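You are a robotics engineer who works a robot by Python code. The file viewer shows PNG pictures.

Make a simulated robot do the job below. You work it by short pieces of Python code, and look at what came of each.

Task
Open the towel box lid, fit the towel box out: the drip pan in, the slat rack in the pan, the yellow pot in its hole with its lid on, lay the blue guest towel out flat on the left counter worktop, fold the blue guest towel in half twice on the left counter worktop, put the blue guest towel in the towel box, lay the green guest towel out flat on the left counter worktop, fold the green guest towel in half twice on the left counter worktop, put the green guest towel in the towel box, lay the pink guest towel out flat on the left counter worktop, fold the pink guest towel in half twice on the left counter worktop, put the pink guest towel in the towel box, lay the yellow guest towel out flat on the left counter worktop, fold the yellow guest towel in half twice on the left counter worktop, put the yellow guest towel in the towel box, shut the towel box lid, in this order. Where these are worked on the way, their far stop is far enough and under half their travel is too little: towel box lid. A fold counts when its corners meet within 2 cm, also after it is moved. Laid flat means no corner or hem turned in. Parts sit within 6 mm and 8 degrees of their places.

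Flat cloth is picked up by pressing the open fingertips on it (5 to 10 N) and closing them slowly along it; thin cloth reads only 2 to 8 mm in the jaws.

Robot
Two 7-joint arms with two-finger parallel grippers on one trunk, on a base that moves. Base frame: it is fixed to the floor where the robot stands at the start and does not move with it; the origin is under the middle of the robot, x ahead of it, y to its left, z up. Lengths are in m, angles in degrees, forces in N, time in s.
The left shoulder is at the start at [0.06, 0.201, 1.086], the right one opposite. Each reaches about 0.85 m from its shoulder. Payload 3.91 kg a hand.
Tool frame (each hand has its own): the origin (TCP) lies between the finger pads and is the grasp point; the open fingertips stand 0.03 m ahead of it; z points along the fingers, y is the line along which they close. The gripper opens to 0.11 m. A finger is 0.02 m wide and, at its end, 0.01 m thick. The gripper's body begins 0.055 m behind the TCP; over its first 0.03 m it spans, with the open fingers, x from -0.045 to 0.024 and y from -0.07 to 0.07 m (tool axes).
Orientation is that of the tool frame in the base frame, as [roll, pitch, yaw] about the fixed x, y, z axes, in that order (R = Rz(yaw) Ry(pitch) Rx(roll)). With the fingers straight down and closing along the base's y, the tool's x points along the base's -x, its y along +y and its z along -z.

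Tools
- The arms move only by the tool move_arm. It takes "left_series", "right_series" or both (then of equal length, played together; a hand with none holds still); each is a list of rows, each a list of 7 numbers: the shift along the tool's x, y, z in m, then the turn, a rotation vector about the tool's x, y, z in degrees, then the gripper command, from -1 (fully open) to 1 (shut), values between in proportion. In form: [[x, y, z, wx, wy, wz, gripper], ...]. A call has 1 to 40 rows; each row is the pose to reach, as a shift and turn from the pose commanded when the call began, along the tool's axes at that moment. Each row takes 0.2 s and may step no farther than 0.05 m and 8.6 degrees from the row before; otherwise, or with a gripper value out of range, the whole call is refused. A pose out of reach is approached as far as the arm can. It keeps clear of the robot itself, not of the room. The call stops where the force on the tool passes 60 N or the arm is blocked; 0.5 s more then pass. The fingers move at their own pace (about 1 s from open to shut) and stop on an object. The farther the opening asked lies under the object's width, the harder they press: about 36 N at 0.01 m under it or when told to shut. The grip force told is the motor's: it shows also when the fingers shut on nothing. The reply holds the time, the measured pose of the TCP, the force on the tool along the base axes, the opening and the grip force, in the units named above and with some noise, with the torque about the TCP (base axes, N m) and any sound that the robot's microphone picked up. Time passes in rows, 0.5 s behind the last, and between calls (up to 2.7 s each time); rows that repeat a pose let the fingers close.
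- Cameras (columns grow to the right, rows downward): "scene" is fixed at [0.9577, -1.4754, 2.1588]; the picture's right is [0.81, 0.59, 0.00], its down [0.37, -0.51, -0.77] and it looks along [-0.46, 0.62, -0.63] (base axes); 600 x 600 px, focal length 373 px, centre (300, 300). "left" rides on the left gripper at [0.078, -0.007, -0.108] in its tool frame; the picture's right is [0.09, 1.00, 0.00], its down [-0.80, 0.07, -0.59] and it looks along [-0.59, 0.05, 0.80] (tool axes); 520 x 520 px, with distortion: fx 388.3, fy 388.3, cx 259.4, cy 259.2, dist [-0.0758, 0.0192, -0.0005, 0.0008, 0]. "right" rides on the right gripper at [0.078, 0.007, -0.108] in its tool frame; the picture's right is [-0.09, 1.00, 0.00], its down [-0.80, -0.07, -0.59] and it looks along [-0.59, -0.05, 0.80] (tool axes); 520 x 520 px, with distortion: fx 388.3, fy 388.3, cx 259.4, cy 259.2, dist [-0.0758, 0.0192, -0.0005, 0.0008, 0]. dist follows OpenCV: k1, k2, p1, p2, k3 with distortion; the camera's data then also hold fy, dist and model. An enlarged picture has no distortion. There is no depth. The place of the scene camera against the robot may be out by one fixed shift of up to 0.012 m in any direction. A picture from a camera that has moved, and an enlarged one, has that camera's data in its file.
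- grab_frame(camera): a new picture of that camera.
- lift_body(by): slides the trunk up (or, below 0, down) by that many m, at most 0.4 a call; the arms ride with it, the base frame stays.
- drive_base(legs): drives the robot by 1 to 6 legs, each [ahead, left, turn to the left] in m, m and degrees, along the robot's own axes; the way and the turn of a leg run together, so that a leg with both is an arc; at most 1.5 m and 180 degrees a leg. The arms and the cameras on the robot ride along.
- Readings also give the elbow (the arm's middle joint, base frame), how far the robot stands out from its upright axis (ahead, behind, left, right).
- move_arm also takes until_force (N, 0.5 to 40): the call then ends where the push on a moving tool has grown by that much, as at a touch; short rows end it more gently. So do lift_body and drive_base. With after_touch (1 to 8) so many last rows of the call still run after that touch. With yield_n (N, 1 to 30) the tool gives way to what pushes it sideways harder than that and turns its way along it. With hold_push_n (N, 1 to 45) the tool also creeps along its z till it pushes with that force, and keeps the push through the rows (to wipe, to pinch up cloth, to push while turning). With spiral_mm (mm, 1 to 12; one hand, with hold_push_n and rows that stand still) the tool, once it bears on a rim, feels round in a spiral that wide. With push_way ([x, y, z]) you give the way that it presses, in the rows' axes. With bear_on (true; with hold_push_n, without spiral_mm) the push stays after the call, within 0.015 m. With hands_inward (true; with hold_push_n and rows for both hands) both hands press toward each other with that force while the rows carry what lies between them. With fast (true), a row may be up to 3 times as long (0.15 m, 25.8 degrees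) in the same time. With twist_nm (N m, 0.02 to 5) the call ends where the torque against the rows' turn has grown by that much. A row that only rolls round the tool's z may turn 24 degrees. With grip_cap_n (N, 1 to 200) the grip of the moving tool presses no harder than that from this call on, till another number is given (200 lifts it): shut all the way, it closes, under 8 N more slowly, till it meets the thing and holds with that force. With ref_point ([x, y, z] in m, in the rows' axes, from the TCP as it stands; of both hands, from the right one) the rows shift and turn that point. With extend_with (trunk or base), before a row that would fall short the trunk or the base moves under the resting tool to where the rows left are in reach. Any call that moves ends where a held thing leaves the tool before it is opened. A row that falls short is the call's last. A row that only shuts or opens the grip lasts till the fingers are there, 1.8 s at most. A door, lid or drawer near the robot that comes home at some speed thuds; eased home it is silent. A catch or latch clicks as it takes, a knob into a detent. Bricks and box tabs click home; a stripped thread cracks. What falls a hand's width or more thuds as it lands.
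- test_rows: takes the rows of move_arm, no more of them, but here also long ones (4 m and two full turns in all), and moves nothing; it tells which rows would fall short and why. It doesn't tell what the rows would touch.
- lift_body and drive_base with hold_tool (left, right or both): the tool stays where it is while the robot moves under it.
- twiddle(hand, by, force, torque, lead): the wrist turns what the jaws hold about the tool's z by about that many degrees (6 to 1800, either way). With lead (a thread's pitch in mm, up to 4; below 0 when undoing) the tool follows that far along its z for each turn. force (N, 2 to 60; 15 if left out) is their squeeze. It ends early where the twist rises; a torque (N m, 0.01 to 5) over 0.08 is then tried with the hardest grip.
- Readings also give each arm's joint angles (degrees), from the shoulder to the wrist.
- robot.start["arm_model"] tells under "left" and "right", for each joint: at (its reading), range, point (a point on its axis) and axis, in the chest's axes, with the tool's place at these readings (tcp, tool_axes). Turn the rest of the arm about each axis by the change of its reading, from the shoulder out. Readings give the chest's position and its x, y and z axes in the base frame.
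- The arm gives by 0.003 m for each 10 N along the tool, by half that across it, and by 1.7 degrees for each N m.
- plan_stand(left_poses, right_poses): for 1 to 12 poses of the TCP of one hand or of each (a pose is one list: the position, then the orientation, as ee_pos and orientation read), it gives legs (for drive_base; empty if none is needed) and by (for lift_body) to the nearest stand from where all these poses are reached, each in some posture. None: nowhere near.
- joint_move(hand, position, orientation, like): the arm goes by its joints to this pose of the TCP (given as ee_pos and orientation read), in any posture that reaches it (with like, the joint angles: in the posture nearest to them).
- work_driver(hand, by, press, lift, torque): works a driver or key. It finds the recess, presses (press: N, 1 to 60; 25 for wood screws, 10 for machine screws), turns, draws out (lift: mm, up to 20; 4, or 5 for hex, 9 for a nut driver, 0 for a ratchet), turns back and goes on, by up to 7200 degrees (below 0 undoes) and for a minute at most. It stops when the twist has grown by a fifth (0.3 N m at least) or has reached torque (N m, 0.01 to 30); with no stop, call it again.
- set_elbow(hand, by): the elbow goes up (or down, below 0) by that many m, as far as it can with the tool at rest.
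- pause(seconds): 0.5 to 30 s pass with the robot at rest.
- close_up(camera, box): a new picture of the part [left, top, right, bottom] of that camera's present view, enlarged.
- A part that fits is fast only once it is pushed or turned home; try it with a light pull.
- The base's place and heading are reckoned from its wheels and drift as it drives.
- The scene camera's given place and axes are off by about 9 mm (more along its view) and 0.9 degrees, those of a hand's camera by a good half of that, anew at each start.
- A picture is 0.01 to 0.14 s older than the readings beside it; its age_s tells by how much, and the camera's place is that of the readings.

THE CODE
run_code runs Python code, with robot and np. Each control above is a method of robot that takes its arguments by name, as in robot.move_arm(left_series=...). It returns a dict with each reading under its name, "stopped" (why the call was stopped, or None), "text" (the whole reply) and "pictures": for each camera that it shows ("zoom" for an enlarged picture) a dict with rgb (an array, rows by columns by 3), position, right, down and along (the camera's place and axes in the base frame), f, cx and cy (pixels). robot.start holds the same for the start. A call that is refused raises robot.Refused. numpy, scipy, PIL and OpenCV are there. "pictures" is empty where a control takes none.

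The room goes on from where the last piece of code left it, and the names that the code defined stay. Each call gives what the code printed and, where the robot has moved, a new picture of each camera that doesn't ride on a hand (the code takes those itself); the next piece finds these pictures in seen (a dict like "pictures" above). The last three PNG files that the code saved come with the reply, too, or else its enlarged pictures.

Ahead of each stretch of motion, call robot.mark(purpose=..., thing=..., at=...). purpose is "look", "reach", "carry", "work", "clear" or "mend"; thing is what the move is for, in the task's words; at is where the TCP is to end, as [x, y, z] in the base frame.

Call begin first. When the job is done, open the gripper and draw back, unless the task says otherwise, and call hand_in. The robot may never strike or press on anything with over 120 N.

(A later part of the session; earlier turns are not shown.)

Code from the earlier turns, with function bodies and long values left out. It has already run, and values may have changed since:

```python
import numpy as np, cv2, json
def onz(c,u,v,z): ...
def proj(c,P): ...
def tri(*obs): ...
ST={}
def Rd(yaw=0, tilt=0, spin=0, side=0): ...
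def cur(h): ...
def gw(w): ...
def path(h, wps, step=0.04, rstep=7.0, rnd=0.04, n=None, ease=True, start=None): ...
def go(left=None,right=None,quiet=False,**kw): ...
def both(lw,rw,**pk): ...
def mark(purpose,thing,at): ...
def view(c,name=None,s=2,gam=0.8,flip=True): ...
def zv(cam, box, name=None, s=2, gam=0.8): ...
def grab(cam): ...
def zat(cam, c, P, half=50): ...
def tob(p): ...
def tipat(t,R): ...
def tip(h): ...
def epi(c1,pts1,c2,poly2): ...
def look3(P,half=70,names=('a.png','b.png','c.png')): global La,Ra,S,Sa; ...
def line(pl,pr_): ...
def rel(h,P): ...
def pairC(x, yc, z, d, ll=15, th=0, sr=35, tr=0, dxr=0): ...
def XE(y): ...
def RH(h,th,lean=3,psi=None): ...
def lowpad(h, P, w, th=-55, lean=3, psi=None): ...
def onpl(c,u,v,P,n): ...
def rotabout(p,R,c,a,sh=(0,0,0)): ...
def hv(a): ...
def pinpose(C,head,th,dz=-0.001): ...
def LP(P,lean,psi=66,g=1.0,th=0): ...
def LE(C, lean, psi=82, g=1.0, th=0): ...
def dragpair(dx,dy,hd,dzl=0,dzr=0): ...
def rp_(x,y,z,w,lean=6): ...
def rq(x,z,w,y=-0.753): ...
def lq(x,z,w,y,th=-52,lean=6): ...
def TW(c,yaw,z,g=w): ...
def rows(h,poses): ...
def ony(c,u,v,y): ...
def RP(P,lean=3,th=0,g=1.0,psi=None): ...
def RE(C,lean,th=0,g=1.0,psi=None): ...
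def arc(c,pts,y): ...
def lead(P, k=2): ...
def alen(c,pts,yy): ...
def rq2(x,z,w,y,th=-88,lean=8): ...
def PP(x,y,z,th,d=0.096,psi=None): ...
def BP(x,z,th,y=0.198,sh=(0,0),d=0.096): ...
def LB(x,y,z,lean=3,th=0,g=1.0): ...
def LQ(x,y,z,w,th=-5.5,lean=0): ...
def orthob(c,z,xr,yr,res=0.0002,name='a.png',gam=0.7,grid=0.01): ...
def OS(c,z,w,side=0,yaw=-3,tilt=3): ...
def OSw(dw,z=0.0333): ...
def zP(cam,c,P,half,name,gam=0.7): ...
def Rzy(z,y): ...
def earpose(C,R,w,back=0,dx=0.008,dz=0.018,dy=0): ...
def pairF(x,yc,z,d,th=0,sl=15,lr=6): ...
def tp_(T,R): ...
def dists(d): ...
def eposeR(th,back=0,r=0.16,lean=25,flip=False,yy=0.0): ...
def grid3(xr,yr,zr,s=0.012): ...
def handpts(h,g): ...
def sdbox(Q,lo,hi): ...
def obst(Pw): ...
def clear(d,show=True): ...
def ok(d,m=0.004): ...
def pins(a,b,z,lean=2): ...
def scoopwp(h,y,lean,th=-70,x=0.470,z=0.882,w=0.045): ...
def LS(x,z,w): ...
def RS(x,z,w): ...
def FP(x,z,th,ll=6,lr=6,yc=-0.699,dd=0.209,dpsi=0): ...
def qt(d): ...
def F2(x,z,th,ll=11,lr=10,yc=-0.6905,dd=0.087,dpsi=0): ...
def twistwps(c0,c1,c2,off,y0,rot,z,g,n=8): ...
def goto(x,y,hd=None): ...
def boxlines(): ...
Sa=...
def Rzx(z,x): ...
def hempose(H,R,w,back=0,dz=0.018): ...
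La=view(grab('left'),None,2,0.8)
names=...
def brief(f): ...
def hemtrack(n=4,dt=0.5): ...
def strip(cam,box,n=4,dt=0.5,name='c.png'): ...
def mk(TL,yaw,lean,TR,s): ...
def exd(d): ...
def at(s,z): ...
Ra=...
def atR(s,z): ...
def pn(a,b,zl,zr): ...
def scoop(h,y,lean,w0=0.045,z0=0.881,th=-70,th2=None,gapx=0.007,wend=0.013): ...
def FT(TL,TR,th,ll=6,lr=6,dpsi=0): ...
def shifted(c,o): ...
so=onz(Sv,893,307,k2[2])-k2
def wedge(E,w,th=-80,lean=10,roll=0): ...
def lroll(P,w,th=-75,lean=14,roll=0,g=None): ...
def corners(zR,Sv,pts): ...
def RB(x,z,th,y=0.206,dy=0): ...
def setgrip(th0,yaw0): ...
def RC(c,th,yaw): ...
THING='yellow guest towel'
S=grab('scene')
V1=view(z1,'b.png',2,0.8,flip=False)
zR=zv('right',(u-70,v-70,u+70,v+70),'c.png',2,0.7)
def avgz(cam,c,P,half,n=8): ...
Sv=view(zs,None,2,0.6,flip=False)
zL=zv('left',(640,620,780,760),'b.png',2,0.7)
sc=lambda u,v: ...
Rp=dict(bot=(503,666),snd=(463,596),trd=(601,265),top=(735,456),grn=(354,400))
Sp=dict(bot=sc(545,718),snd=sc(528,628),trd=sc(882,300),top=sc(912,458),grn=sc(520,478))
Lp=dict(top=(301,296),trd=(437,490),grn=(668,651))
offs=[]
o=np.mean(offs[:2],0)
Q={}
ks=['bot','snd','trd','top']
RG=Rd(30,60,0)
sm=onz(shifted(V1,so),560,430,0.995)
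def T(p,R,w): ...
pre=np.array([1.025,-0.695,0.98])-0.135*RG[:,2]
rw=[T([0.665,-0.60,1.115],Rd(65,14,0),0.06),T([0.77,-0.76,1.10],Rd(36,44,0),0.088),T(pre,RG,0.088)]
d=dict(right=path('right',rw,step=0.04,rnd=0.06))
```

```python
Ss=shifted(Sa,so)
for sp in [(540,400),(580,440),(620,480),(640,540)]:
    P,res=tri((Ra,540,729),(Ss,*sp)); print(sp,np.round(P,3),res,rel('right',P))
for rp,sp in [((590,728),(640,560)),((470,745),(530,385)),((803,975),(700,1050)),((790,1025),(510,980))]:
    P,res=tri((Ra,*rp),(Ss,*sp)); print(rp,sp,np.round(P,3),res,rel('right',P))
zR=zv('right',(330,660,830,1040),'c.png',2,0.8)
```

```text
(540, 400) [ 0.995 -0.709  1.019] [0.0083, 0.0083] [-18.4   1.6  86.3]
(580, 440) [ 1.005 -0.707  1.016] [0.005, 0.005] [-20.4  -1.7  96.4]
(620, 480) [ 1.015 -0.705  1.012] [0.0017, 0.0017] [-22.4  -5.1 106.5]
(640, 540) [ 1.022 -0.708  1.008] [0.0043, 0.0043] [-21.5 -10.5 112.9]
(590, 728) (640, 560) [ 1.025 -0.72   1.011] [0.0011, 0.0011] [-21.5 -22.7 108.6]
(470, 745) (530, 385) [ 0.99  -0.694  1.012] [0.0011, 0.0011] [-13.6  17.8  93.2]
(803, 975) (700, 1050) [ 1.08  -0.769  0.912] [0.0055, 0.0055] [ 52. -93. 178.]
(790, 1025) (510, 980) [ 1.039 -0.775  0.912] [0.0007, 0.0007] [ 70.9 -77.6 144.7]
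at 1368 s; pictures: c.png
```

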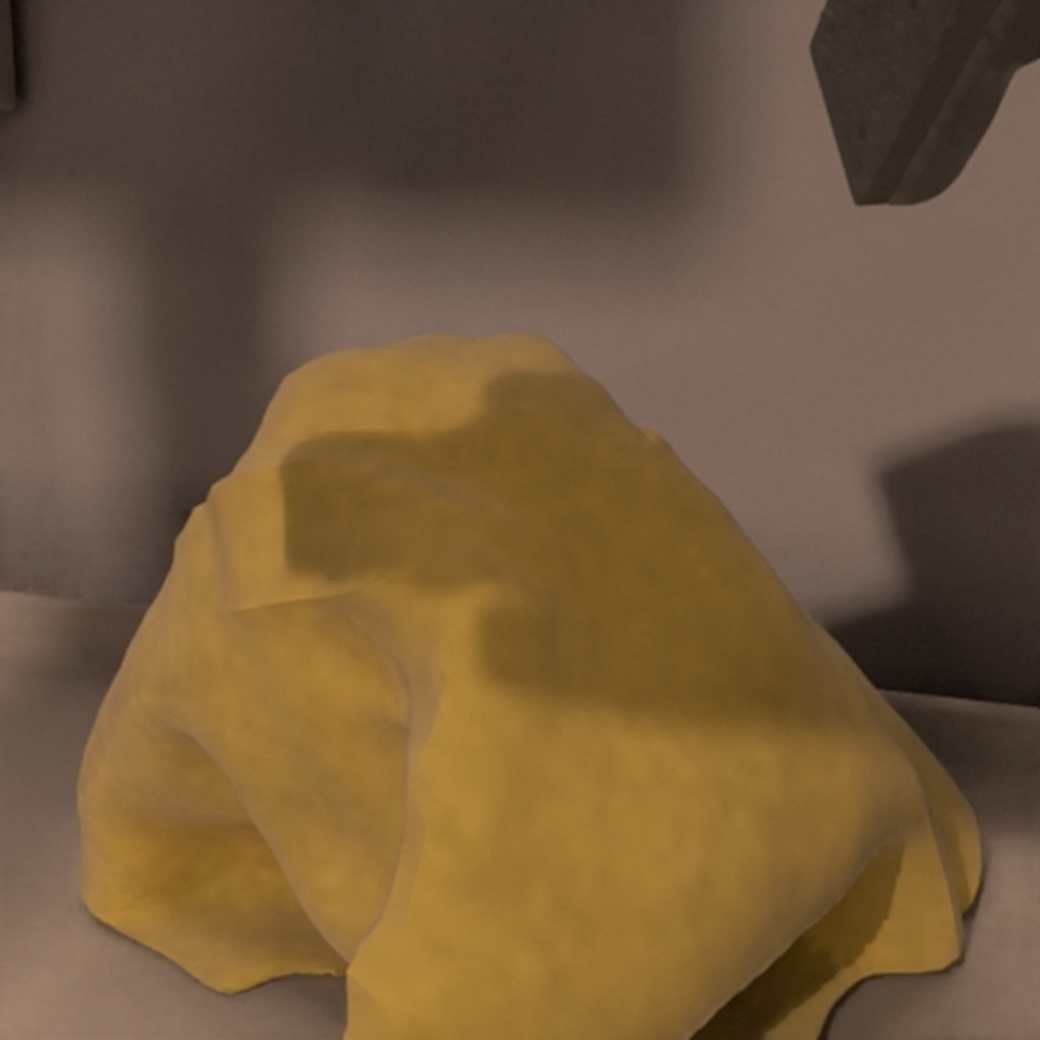

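```python
t0=tipat(np.zeros(3),RG); p0,R0=cur('right'); tp=p0-t0
tg=tp+RG@np.array([-0.007,-0.003,0.120]); print(tg)
P=path('right',[T(tg,RG,0.088)],step=0.025); P=P+[(P[-1][0],P[-1][1],1.0)]
d=dict(right=P); mark('reach',THING,P[-1][0])
if ok(d):
    r=go(**d); look3(np.array([1.03,-0.70,0.96]),45)
```

```text
[ 1.0183 -0.7023  0.9936]
clearance mm: all over 25
every row is in reach
t=1371.6 stop=None
 r p=[0.9953, -0.714, 1.0085] o=[-179.9, 59.7, -149.8] F=[1.0, 0.7, -0.9] M=[-0.02, 0.01, -0.03] w=0.0032 gf=35.8 q=[-10.0, 61.3, 4.6, 63.6, 33.8, 5.6, -63.4]
  >> right joints allow a turn about the tool's z of: [270.0, -200.0]
at 1372 s; pictures: scene, a.png, b.png, c.png
```

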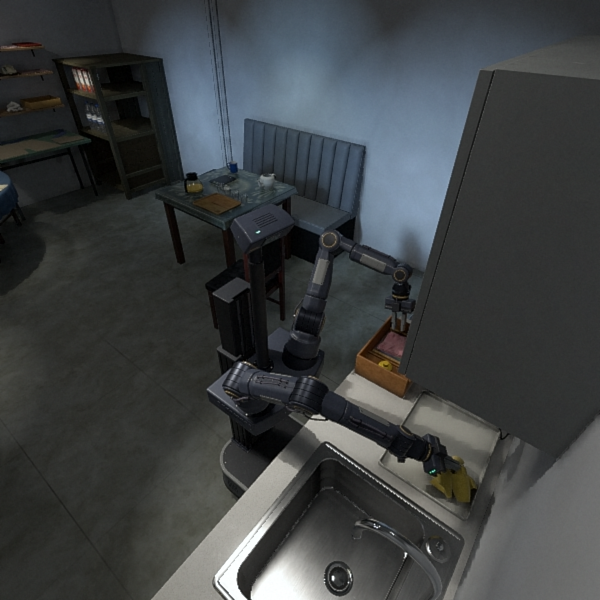

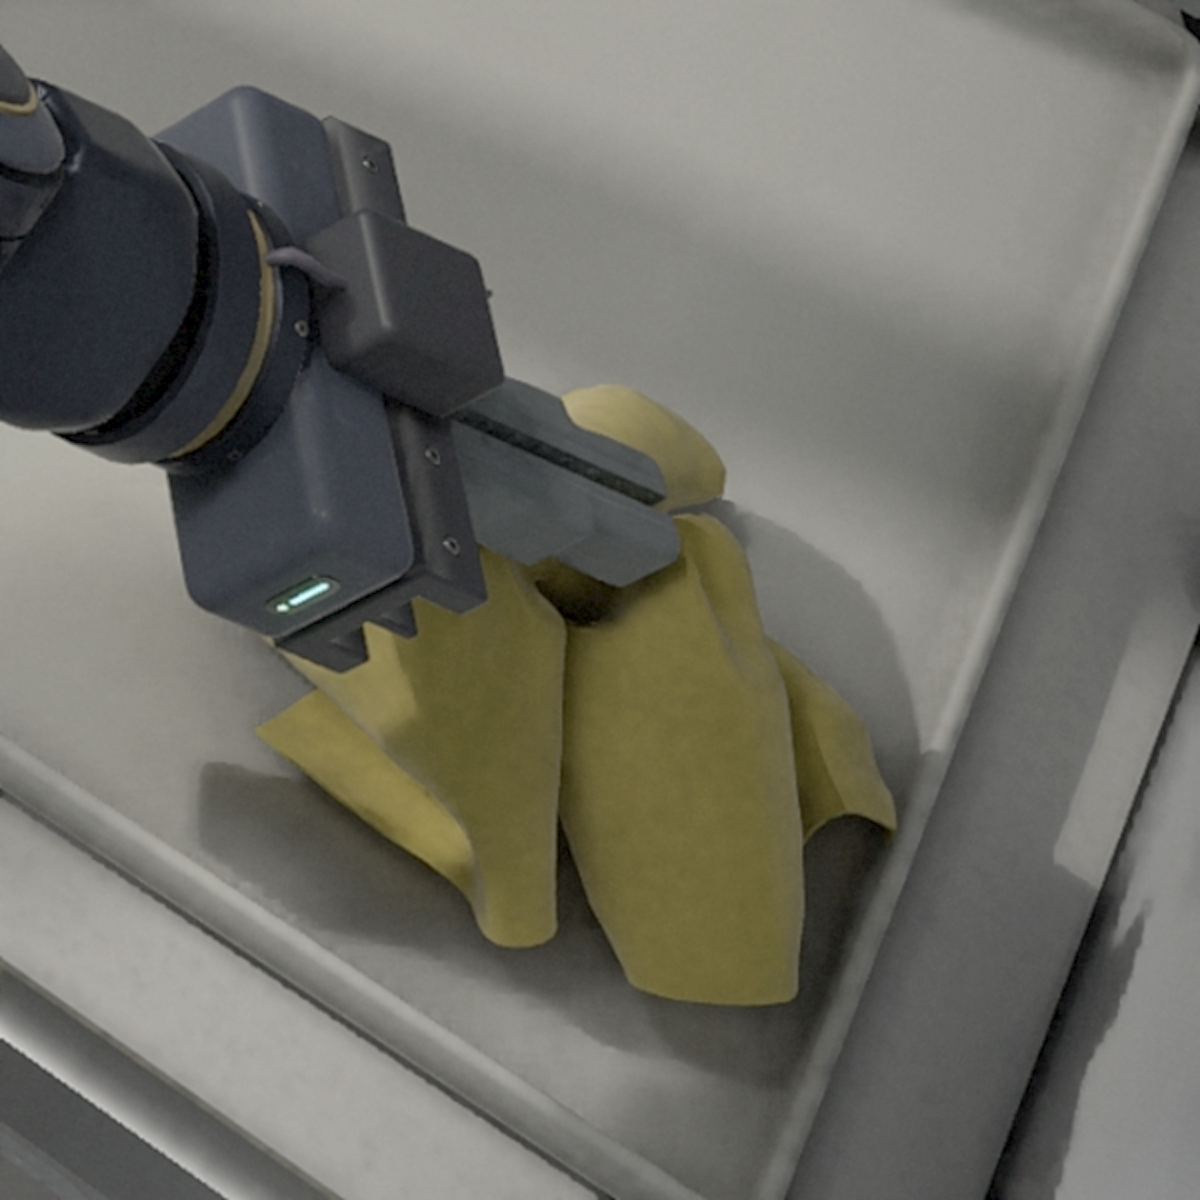

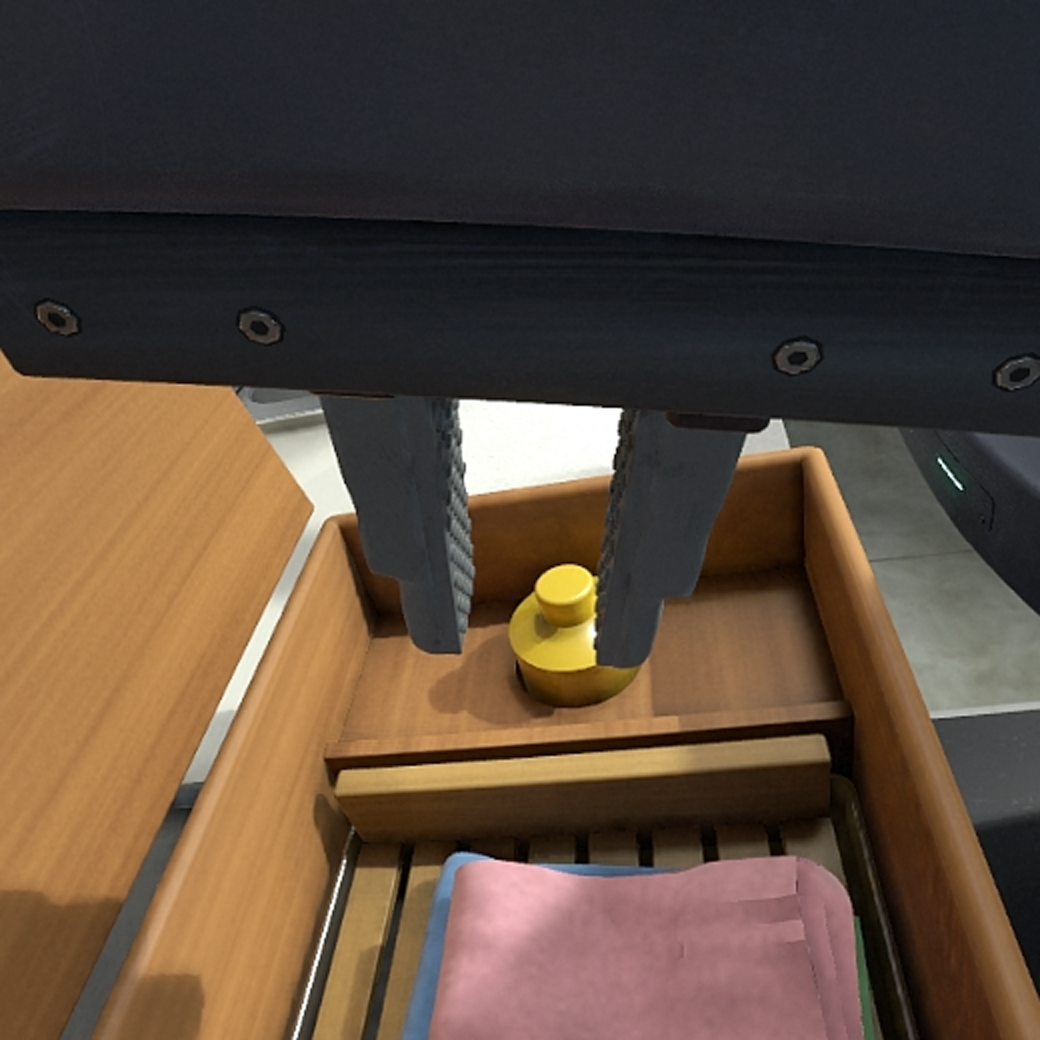

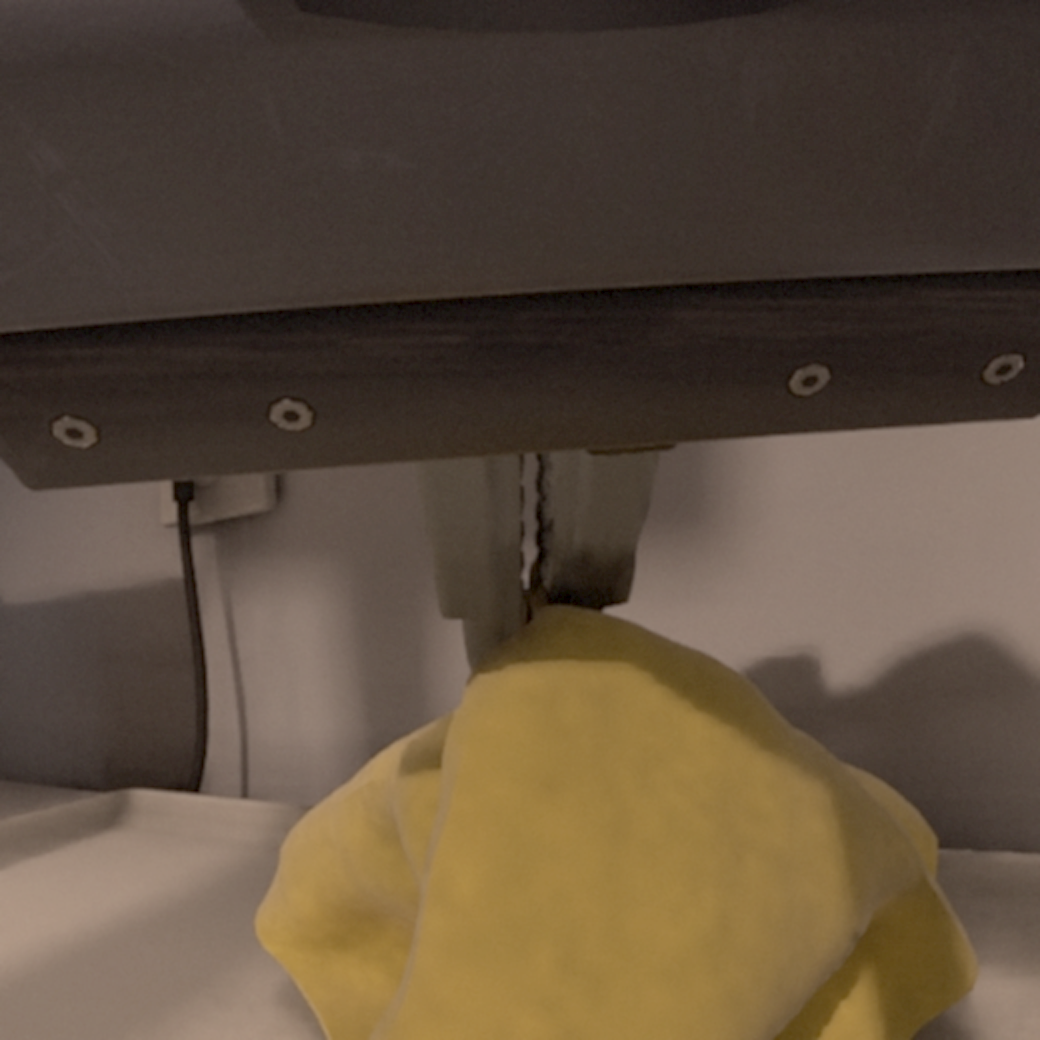

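```python
RL=Rd(-45,62,0)
rw=[T([1.0,-0.708,1.07],Rd(28,61,0),None),T([0.92,-0.735,1.19],Rd(20,58,0),None),T([0.74,-0.76,1.275],Rd(10,50,0),None)]
lw=[T([0.62,-0.42,1.12],Rd(-80,25,0),0.03),T([0.605,-0.53,1.155],Rd(-60,46,0),0.035),T([0.615,-0.615,1.17],RL,0.04)]
d=both(lw,rw,step=0.03,rnd=0.06); print(len(d['left']))
mark('carry',THING,rw[-1][0])
print(ok(d)); print(qt(d))
```

```text
16
clearance mm: all over 25
every row is in reach
True
every row is in reach
at 1372 s; pictures: scene
```

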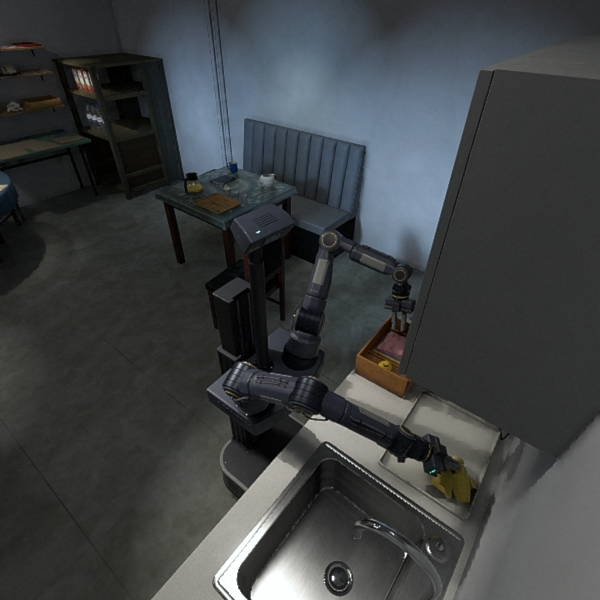

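```python
r=go(**d); print(ST['left_elbow'],ST['right_elbow']); look3(np.array([0.74,-0.76,1.19]),55)
```

```text
t=1376.0 stop=None
 l p=[0.5962, -0.5956, 1.1836] o=[-179.9, 62.0, 135.2] F=[0.2, 0.6, 0.7] M=[0.03, 0.06, -0.05] w=0.0396 gf=0.1 q=[110.5, 32.3, 142.8, 134.8, -39.4, 25.1, 5.8]
 r p=[0.7171, -0.7636, 1.2938] o=[179.8, 50.0, -170.0] F=[1.2, 0.2, -0.7] M=[-0.02, 0.09, 0.02] w=0.0032 gf=35.6 q=[-104.9, 31.6, -93.1, 93.9, 14.3, 42.0, -3.0]
  >> left joints allow a turn about the tool's z of: [210.0, -180.0] | right joints allow a turn about the tool's z of: [50.0, -200.0]
[0.256, -0.239, 1.297] [0.253, -0.837, 1.416]
at 1376 s; pictures: scene, a.png, b.png, c.png
```

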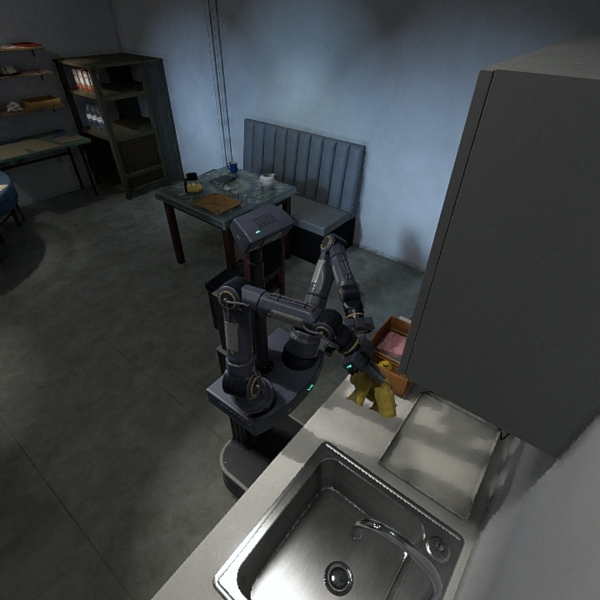

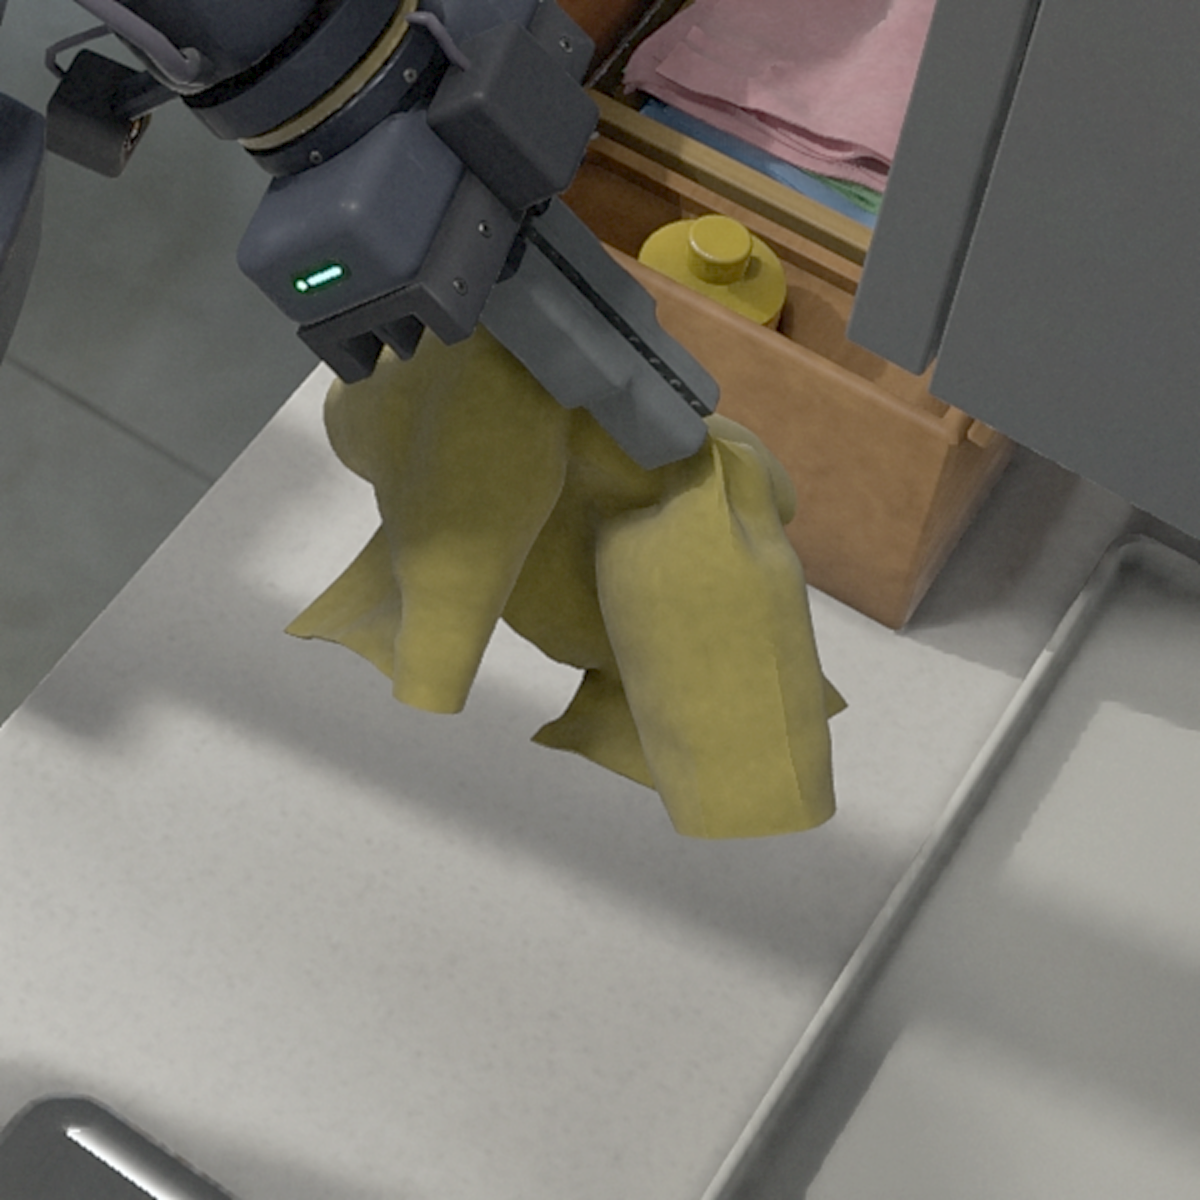

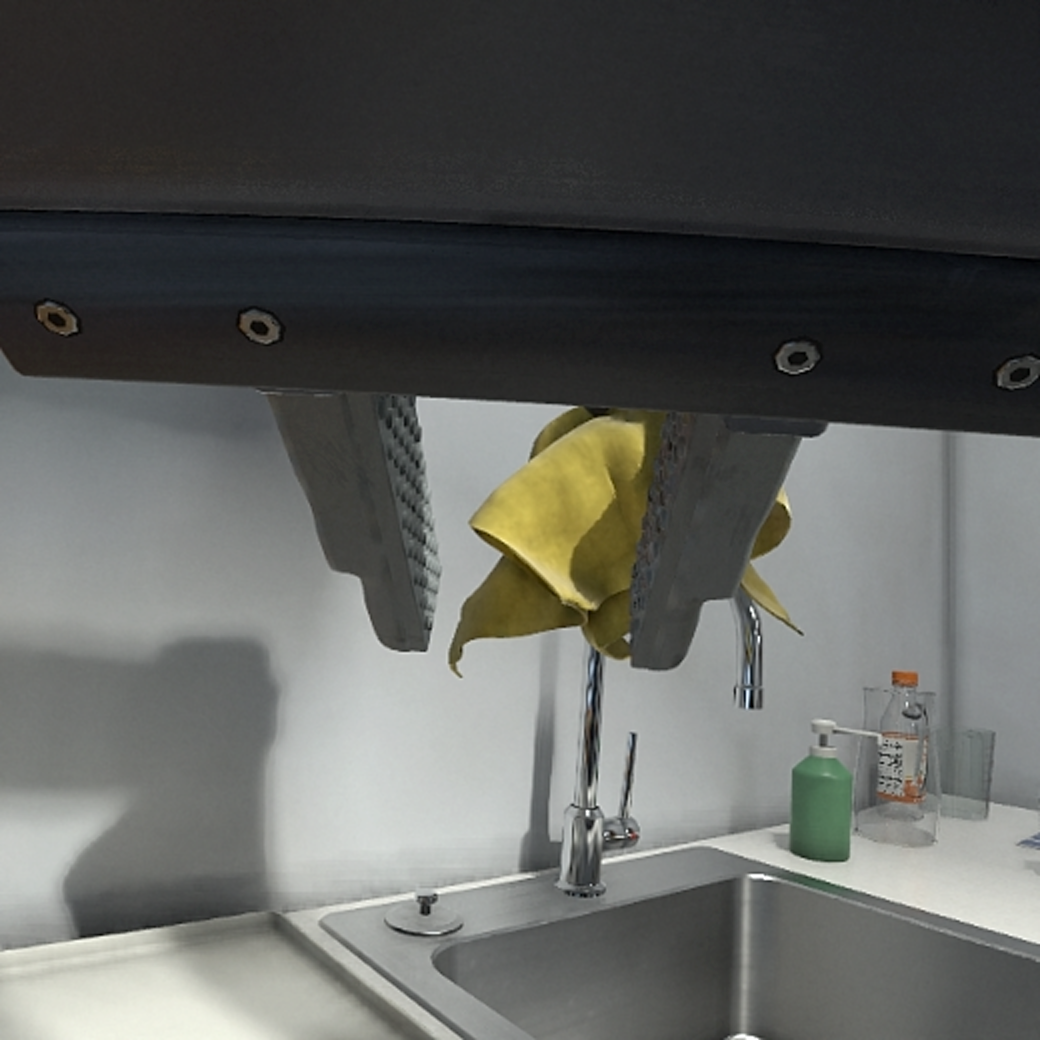

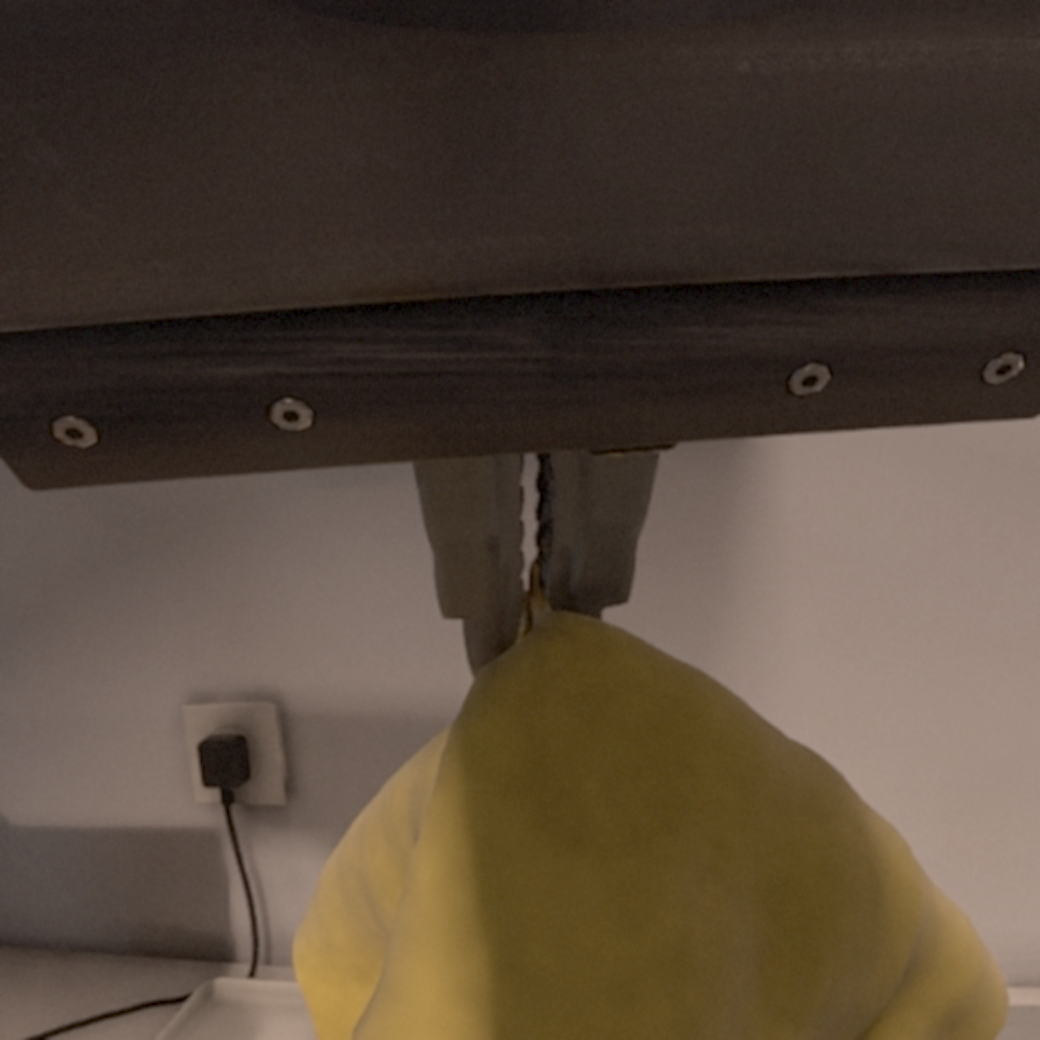

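```python
zL=zv('left',(430,370,830,770),'b.png',2,0.8)
Ss=shifted(Sa,so)
for n,l,s in (('A',(803,633),(287,630)),('C',(460,677),(846,705)),('B',(630,657),(532,740))):
    P,res=tri((La,*l),(Ss,*s)); print(n,np.round(P,3),res)
r=robot.pause(seconds=1.0) if False else None
S2=grab('scene'); Sb=view(zat('scene',S2,np.array([0.72,-0.76,1.19]),35),'a.png',2,0.7,flip=False)
```

```text
A [ 0.658 -0.812  1.175] [0.0013, 0.0013]
C [ 0.79  -0.727  1.147] [0.0089, 0.0089]
B [ 0.73  -0.79   1.158] [0.0009, 0.0009]
at 1376 s; pictures: b.png, a.png
```

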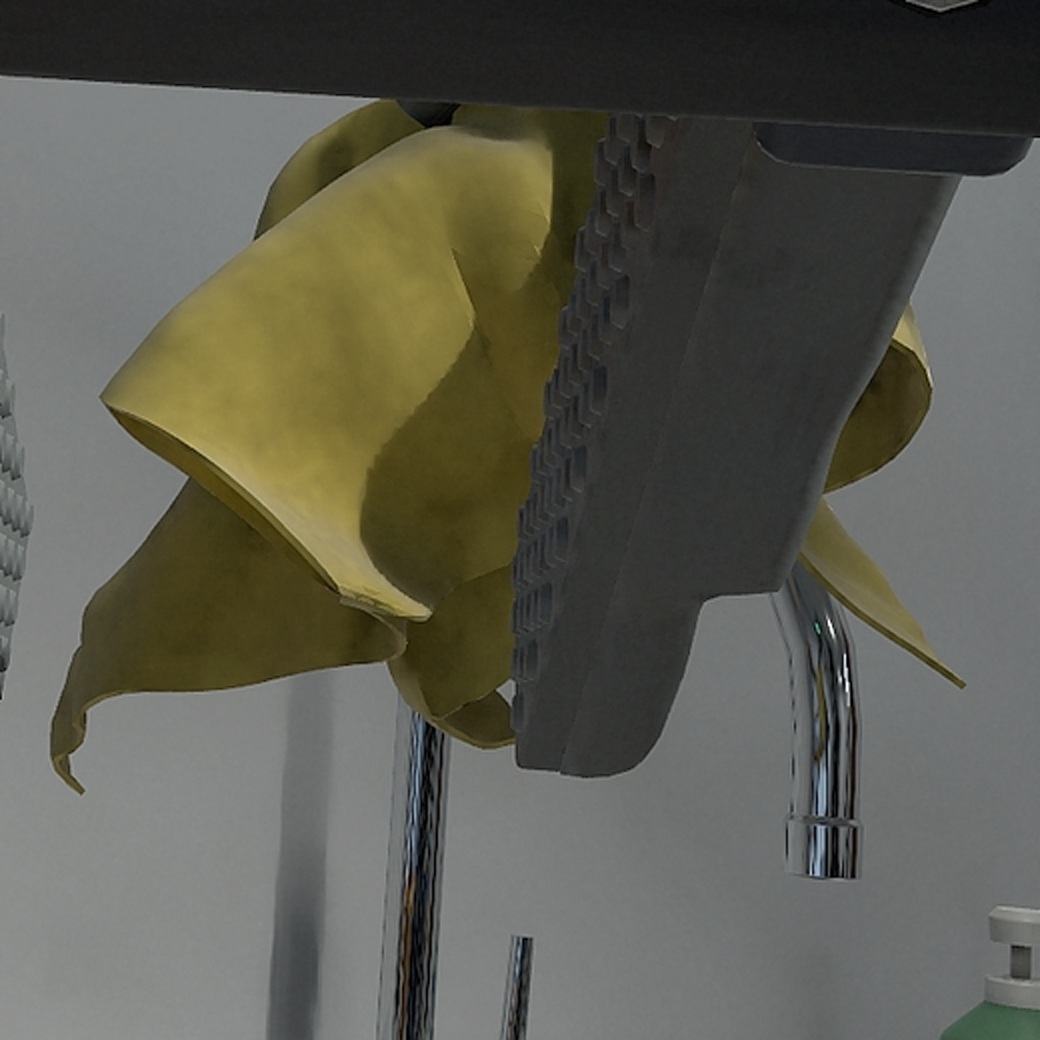

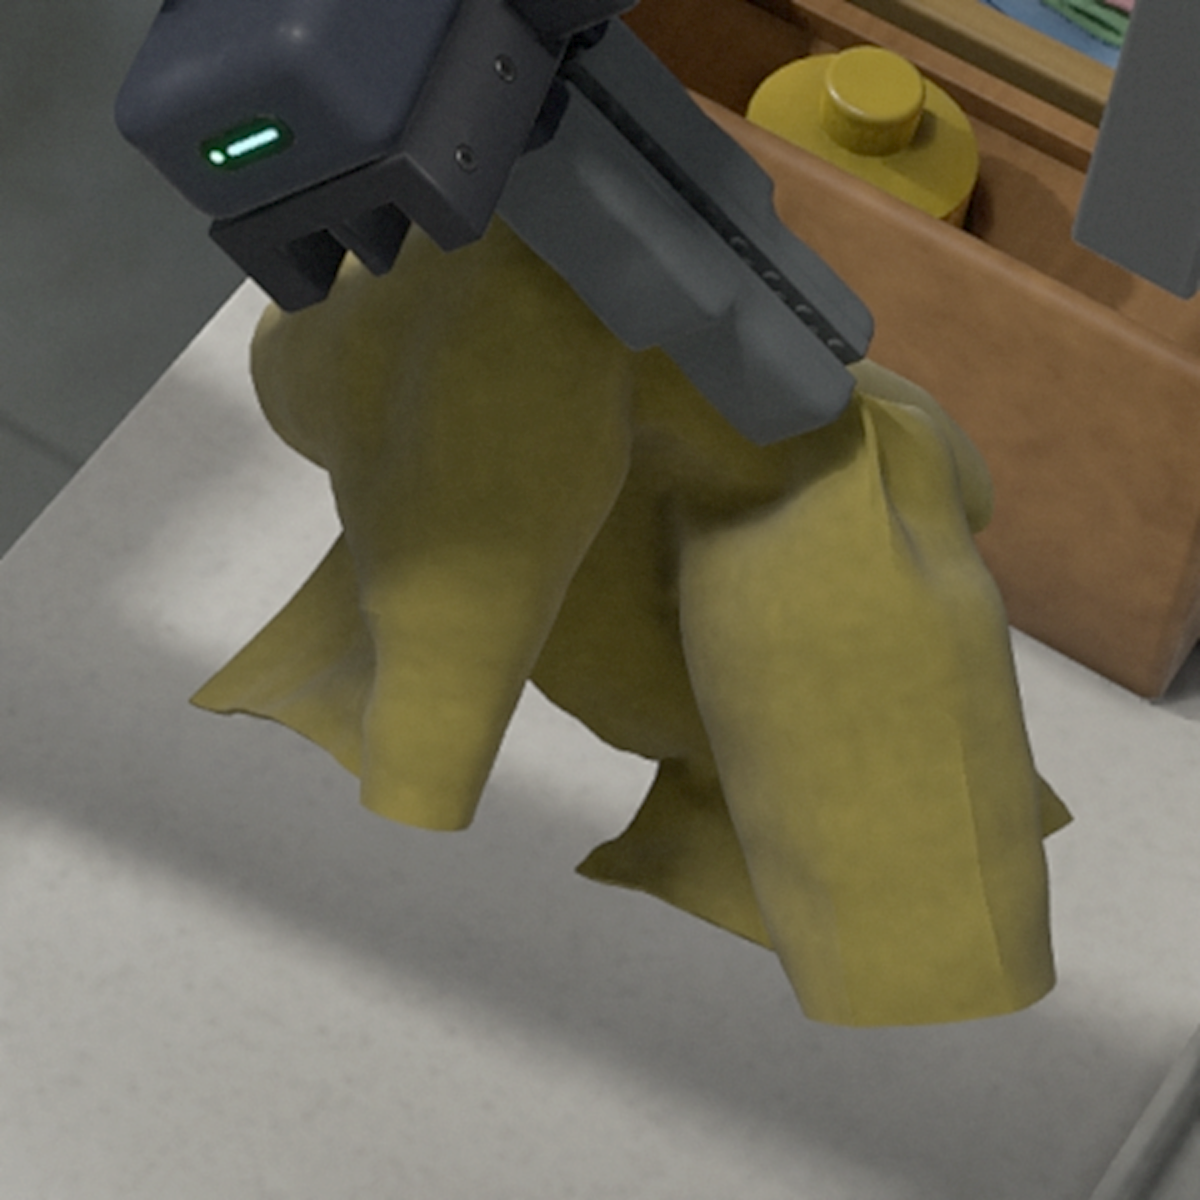

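```python
Sbs=shifted(Sb,so)
A,res=tri((zL,963,685),(Sbs,190,702)); print(A,res)
up=[(963,685),(900,603),(828,500)]; lo=[(963,685),(880,625),(800,560)]
for nm,pl in (('up',up),('lo',lo)):
    for sn,sp in (('e1',[(230,660),(280,607),(320,560)]),('e2',[(240,712),(290,735),(330,757)])):
        try:
            print(nm,sn); rr=epi(Sbs,sp,zL,pl); print(rr)
        except Exception as e: print(e)
c=zL; 
for dist in (0.24,0.26,0.28,0.30):
    o=np.array(c['position']); P=onz(c,430,615,1.0) 
    ray=np.array(c['along'])+np.array(c['right'])*(430-c['cx'])/c['f']+np.array(c['down'])*(615-c['cy'])/c['f']; ray/=np.linalg.norm(ray)
    Pd=o+ray*dist; print(dist,np.round(Pd,3),np.linalg.norm(Pd-tip('right')),proj(Sbs,Pd))
print(np.linalg.norm(A-tip('right')))
```

```text
[ 0.6588 -0.8126  1.1743] [0.0008, 0.0008]
up e1
(230, 660) [915. 623.] [ 0.6634 -0.8065  1.1837] [0.0001, 0.0001]
(280, 607) [865. 553.] [ 0.668  -0.7983  1.1942] [0.0, 0.0]
(320, 560) [828. 500.] [ 0.6708 -0.7907  1.2021] [0.0002, 0.0002]
[array([ 0.6634, -0.8065,  1.1837]), array([ 0.668 , -0.7983,  1.1942]), array([ 0.6708, -0.7907,  1.2021])]
up e2
(240, 712) [902. 606.] [ 0.6716 -0.8173  1.1871] [0.0, 0.0]
(290, 735) [858. 543.] [ 0.6844 -0.824   1.1985] [0.0001, 0.0001]
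(330, 757) [828. 500.] [ 0.6945 -0.8298  1.207 ] [0.0004, 0.0004]
[array([ 0.6716, -0.8173,  1.1871]), array([ 0.6844, -0.824 ,  1.1985]), array([ 0.6945, -0.8298,  1.207 ])]
lo e1
(230, 660) [911. 648.] [ 0.6622 -0.8035  1.1795] [0.0, 0.0]
(280, 607) [858. 607.] [ 0.6653 -0.7919  1.185 ] [0.0, 0.0]
(320, 560) [814. 571.] [ 0.6673 -0.7818  1.1898] [0.0001, 0.0001]
[array([ 0.6622, -0.8035,  1.1795]), array([ 0.6653, -0.7919,  1.185 ]), array([ 0.6673, -0.7818,  1.1898])]
lo e2
(240, 712) [900. 639.] [ 0.6698 -0.8134  1.1812] [0.0001, 0.0001]
(290, 735) [850. 600.] [ 0.6814 -0.8168  1.1877] [0.0001, 0.0001]
(330, 757) [811. 569.] [ 0.6911 -0.8203  1.1933] [0.0001, 0.0001]
[array([ 0.6698, -0.8134,  1.1812]), array([ 0.6814, -0.8168,  1.1877]), array([ 0.6911, -0.8203,  1.1933])]
0.24 [ 0.658 -0.683  1.175] 0.14935178693565915 [526.7367 246.8783]
Traceback (most recent call last):
  File "code694", line 11, in <module>
    o=np.array(c['position']); P=onz(c,430,615,1.0)
                                 ~~~^^^^^^^^^^^^^^^
TypeError: 'numpy.ndarray' object is not callable
at 1376 s; pictures: none, as the robot has not moved
```

```python
import dis,types
G=globals()
users={}
for n,f in list(G.items()):
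    if isinstance(f,types.FunctionType):
        def names(co):
            s=set(co.co_names)
            for k in co.co_consts:
                if isinstance(k,types.CodeType): s|=names(k)
            return s
        for m in names(f.__code__): users.setdefault(m,[]).append(n)
for m in ['ray','A','c','o','up','lo','T','sc','Q','Rp','Sp','Lp','RG','RL','pre','tg','tp','t0','p0','R0','e','P','im','hi','ks','offs','zs','sm','u','v','w1','P1','P2','V1','V2','z1','z2','Vs','r','d']:
    print(m,users.get(m))
dis.dis(onz)
dis.dis(tri)
```

```text
ray ['onz', 'onplane', 'tri', 'ba', 'line_from']
A None
c None
o None
up None
lo None
T ['ang', 'rint', 'rows', 'mount', 'ba', 'fk', 'chest', 'ik', 'held', 'tool_for', 'intool', 'rel', 'orthob', 'handpts', 'clear']
sc None
Q None
Rp None
Sp None
Lp None
RG None
RL None
pre None
tg None
tp None
t0 None
p0 None
R0 None
e None
P None
im None
hi None
ks None
offs None
zs None
sm None
u ['at', 'atR']
v None
w1 None
P1 None
P2 None
V1 None
V2 None
z1 None
z2 None
Vs None
r None
d None
 15           RESUME                   0

 16           LOAD_GLOBAL              1 (ray + NULL)
              LOAD_FAST_LOAD_FAST      1 (c, u)
              LOAD_FAST                2 (v)
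              CALL                     3
              UNPACK_SEQUENCE          2
              STORE_FAST_STORE_FAST   69 (o, d)
              LOAD_FAST_LOAD_FAST     69 (o, d)
              LOAD_FAST_LOAD_FAST     52 (z, o)
              LOAD_CONST               1 (2)
              BINARY_SUBSCR
              BINARY_OP               10 (-)
              BINARY_OP                5 (*)
              LOAD_FAST                5 (d)
              LOAD_CONST               1 (2)
              BINARY_SUBSCR
              BINARY_OP               11 (/)
              BINARY_OP                0 (+)
              RETURN_VALUE
  26           RESUME                   0

  27           LOAD_GLOBAL              0 (np)
               LOAD_ATTR                2 (zeros)
               PUSH_NULL
               LOAD_CONST               1 ((3, 3))
               CALL                     1
               STORE_FAST               1 (A)
               LOAD_GLOBAL              0 (np)
               LOAD_ATTR                2 (zeros)
               PUSH_NULL
               LOAD_CONST               2 (3)
               CALL                     1
               STORE_FAST               2 (b)
               BUILD_LIST               0
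               STORE_FAST               3 (rs)

  28           LOAD_FAST                0 (obs)
               GET_ITER
       L1:     FOR_ITER                92 (to L2)
               UNPACK_SEQUENCE          3
               STORE_FAST_STORE_FAST   69 (c, u)
               STORE_FAST               6 (v)

  29           LOAD_GLOBAL              5 (ray + NULL)
               LOAD_FAST_LOAD_FAST     69 (c, u)
               LOAD_FAST                6 (v)
               CALL                     3
               UNPACK_SEQUENCE          2
               STORE_FAST_STORE_FAST  120 (o, d)
               LOAD_GLOBAL              0 (np)
               LOAD_ATTR                6 (eye)
               PUSH_NULL
               LOAD_CONST               2 (3)
               CALL                     1
               LOAD_GLOBAL              0 (np)
               LOAD_ATTR                8 (outer)
               PUSH_NULL
               LOAD_FAST_LOAD_FAST    136 (d, d)
               CALL                     2
               BINARY_OP               10 (-)
               STORE_FAST_LOAD_FAST   145 (M, A)
               LOAD_FAST                9 (M)
               BINARY_OP               13 (+=)
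               STORE_FAST_LOAD_FAST    18 (A, b)
               LOAD_FAST_LOAD_FAST    151 (M, o)
               BINARY_OP                4 (@)
               BINARY_OP               13 (+=)
               STORE_FAST_LOAD_FAST    35 (b, rs)
               LOAD_ATTR               11 (append + NULL|self)
               LOAD_FAST_LOAD_FAST    121 (o, M)
               BUILD_TUPLE              2
               CALL                     1
               POP_TOP
               JUMP_BACKWARD           94 (to L1)

  28   L2:     END_FOR
               POP_TOP

  30           LOAD_GLOBAL              0 (np)
               LOAD_ATTR               12 (linalg)
               LOAD_ATTR               15 (solve + NULL|self)
               LOAD_FAST_LOAD_FAST     18 (A, b)
               CALL                     2
               STORE_FAST              10 (p)

  31           LOAD_FAST_LOAD_FAST    163 (p, rs)
               GET_ITER
               LOAD_FAST_AND_CLEAR      7 (o)
               LOAD_FAST_AND_CLEAR      9 (M)
               SWAP                     3
       L3:     BUILD_LIST               0
               SWAP                     2
               GET_ITER
       L4:     FOR_ITER                60 (to L5)
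               UNPACK_SEQUENCE          2
               STORE_FAST_STORE_FAST  121 (o, M)
               LOAD_GLOBAL             17 (round + NULL)
               LOAD_GLOBAL             19 (float + NULL)
               LOAD_GLOBAL              0 (np)
               LOAD_ATTR               12 (linalg)
               LOAD_ATTR               21 (norm + NULL|self)
               LOAD_FAST_LOAD_FAST    154 (M, p)
               LOAD_FAST                7 (o)
               BINARY_OP               10 (-)
               BINARY_OP                4 (@)
               CALL                     1
               CALL                     1
               LOAD_CONST               3 (4)
               CALL                     2
               LIST_APPEND              2
               JUMP_BACKWARD           62 (to L4)
       L5:     END_FOR
               POP_TOP
       L6:     SWAP                     3
               STORE_FAST               9 (M)
               STORE_FAST               7 (o)
               BUILD_TUPLE              2
               RETURN_VALUE

  --   L7:     SWAP                     2
               POP_TOP

  31           SWAP                     3
               STORE_FAST               9 (M)
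               STORE_FAST               7 (o)
               RERAISE                  0
ExceptionTable:
  L3 to L6 -> L7 [4]
at 1376 s; pictures: none, as the robot has not moved
```

```python
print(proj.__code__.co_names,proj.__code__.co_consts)
print({k:(v if k not in('rgb',) else '') for k,v in La.items()})
import cv2
def ray(c,u,v):
    x=(u-c['cx'])/c['f']; y=(v-c['cy'])/c.get('fy',c['f'])
    if c.get('dist') is not None and np.any(c['dist']):
        q=cv2.undistortPointsIter(np.array([[[x,y]]],float),np.eye(3),np.array(c['dist'],float),None,None,(3,50,1e-10))[0,0]; x,y=q
    dd=np.array(c['along'])+x*np.array(c['right'])+y*np.array(c['down'])
    return np.array(c['position'],float),dd/np.linalg.norm(dd)
for c in (La,Ra,zL,Sb,Sa,S):
    for uv in ((100,200),(500,480),(300,50)):
        o_,d_=ray(c,*uv); print(np.round(proj(c,o_+0.3*d_)-np.array(uv),2),end=' ')
    print()
print(tri((zL,963,685),(Sbs,190,702)),tri((La,803,633),(Ss,287,630)))
```

```text
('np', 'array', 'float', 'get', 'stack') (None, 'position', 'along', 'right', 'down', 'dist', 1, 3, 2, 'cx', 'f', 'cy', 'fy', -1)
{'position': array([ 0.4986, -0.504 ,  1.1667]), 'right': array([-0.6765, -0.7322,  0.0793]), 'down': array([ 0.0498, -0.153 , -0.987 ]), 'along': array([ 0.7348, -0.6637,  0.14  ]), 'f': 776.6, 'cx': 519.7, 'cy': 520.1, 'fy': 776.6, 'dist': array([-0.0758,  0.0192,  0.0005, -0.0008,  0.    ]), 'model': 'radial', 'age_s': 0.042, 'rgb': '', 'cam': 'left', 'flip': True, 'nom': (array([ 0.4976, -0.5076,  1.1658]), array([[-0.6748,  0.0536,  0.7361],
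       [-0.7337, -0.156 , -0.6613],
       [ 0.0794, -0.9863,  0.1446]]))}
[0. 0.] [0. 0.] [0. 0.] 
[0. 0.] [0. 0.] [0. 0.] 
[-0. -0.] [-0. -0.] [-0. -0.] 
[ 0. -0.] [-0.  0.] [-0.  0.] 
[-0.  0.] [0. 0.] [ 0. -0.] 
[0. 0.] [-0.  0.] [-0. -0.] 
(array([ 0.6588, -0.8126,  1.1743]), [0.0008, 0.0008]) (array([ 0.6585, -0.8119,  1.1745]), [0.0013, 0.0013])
at 1376 s; pictures: none, as the robot has not moved
```

```python
zL0=zL; La0=La
R1=Rzx(np.array([0.42,-0.90,0.03]),np.array([-0.35,-0.2,-0.9]))
P=path('left',[T([0.628,-0.620,1.172],R1,0.04)],step=0.03,rstep=6)
d=dict(left=P); print(len(P)); mark('reach',THING,P[-1][0])
if ok(d):
    r=go(**d); look3(np.array([0.70,-0.72,1.19]),45)
```

```text
8
clearance mm: all over 25
every row is in reach
t=1378.5 stop=None
 l p=[0.6151, -0.5928, 1.1702] o=[-85.9, 66.0, -151.2] F=[-0.2, 1.0, 1.3] M=[0.17, 0.05, -0.02] w=0.0396 gf=0.1 q=[84.6, 70.4, 109.4, 135.5, -36.4, 16.9, -13.0]
  >> left joints allow a turn about the tool's z of: [190.0, -290.0]
at 1378 s; pictures: scene, a.png, b.png, c.png
```

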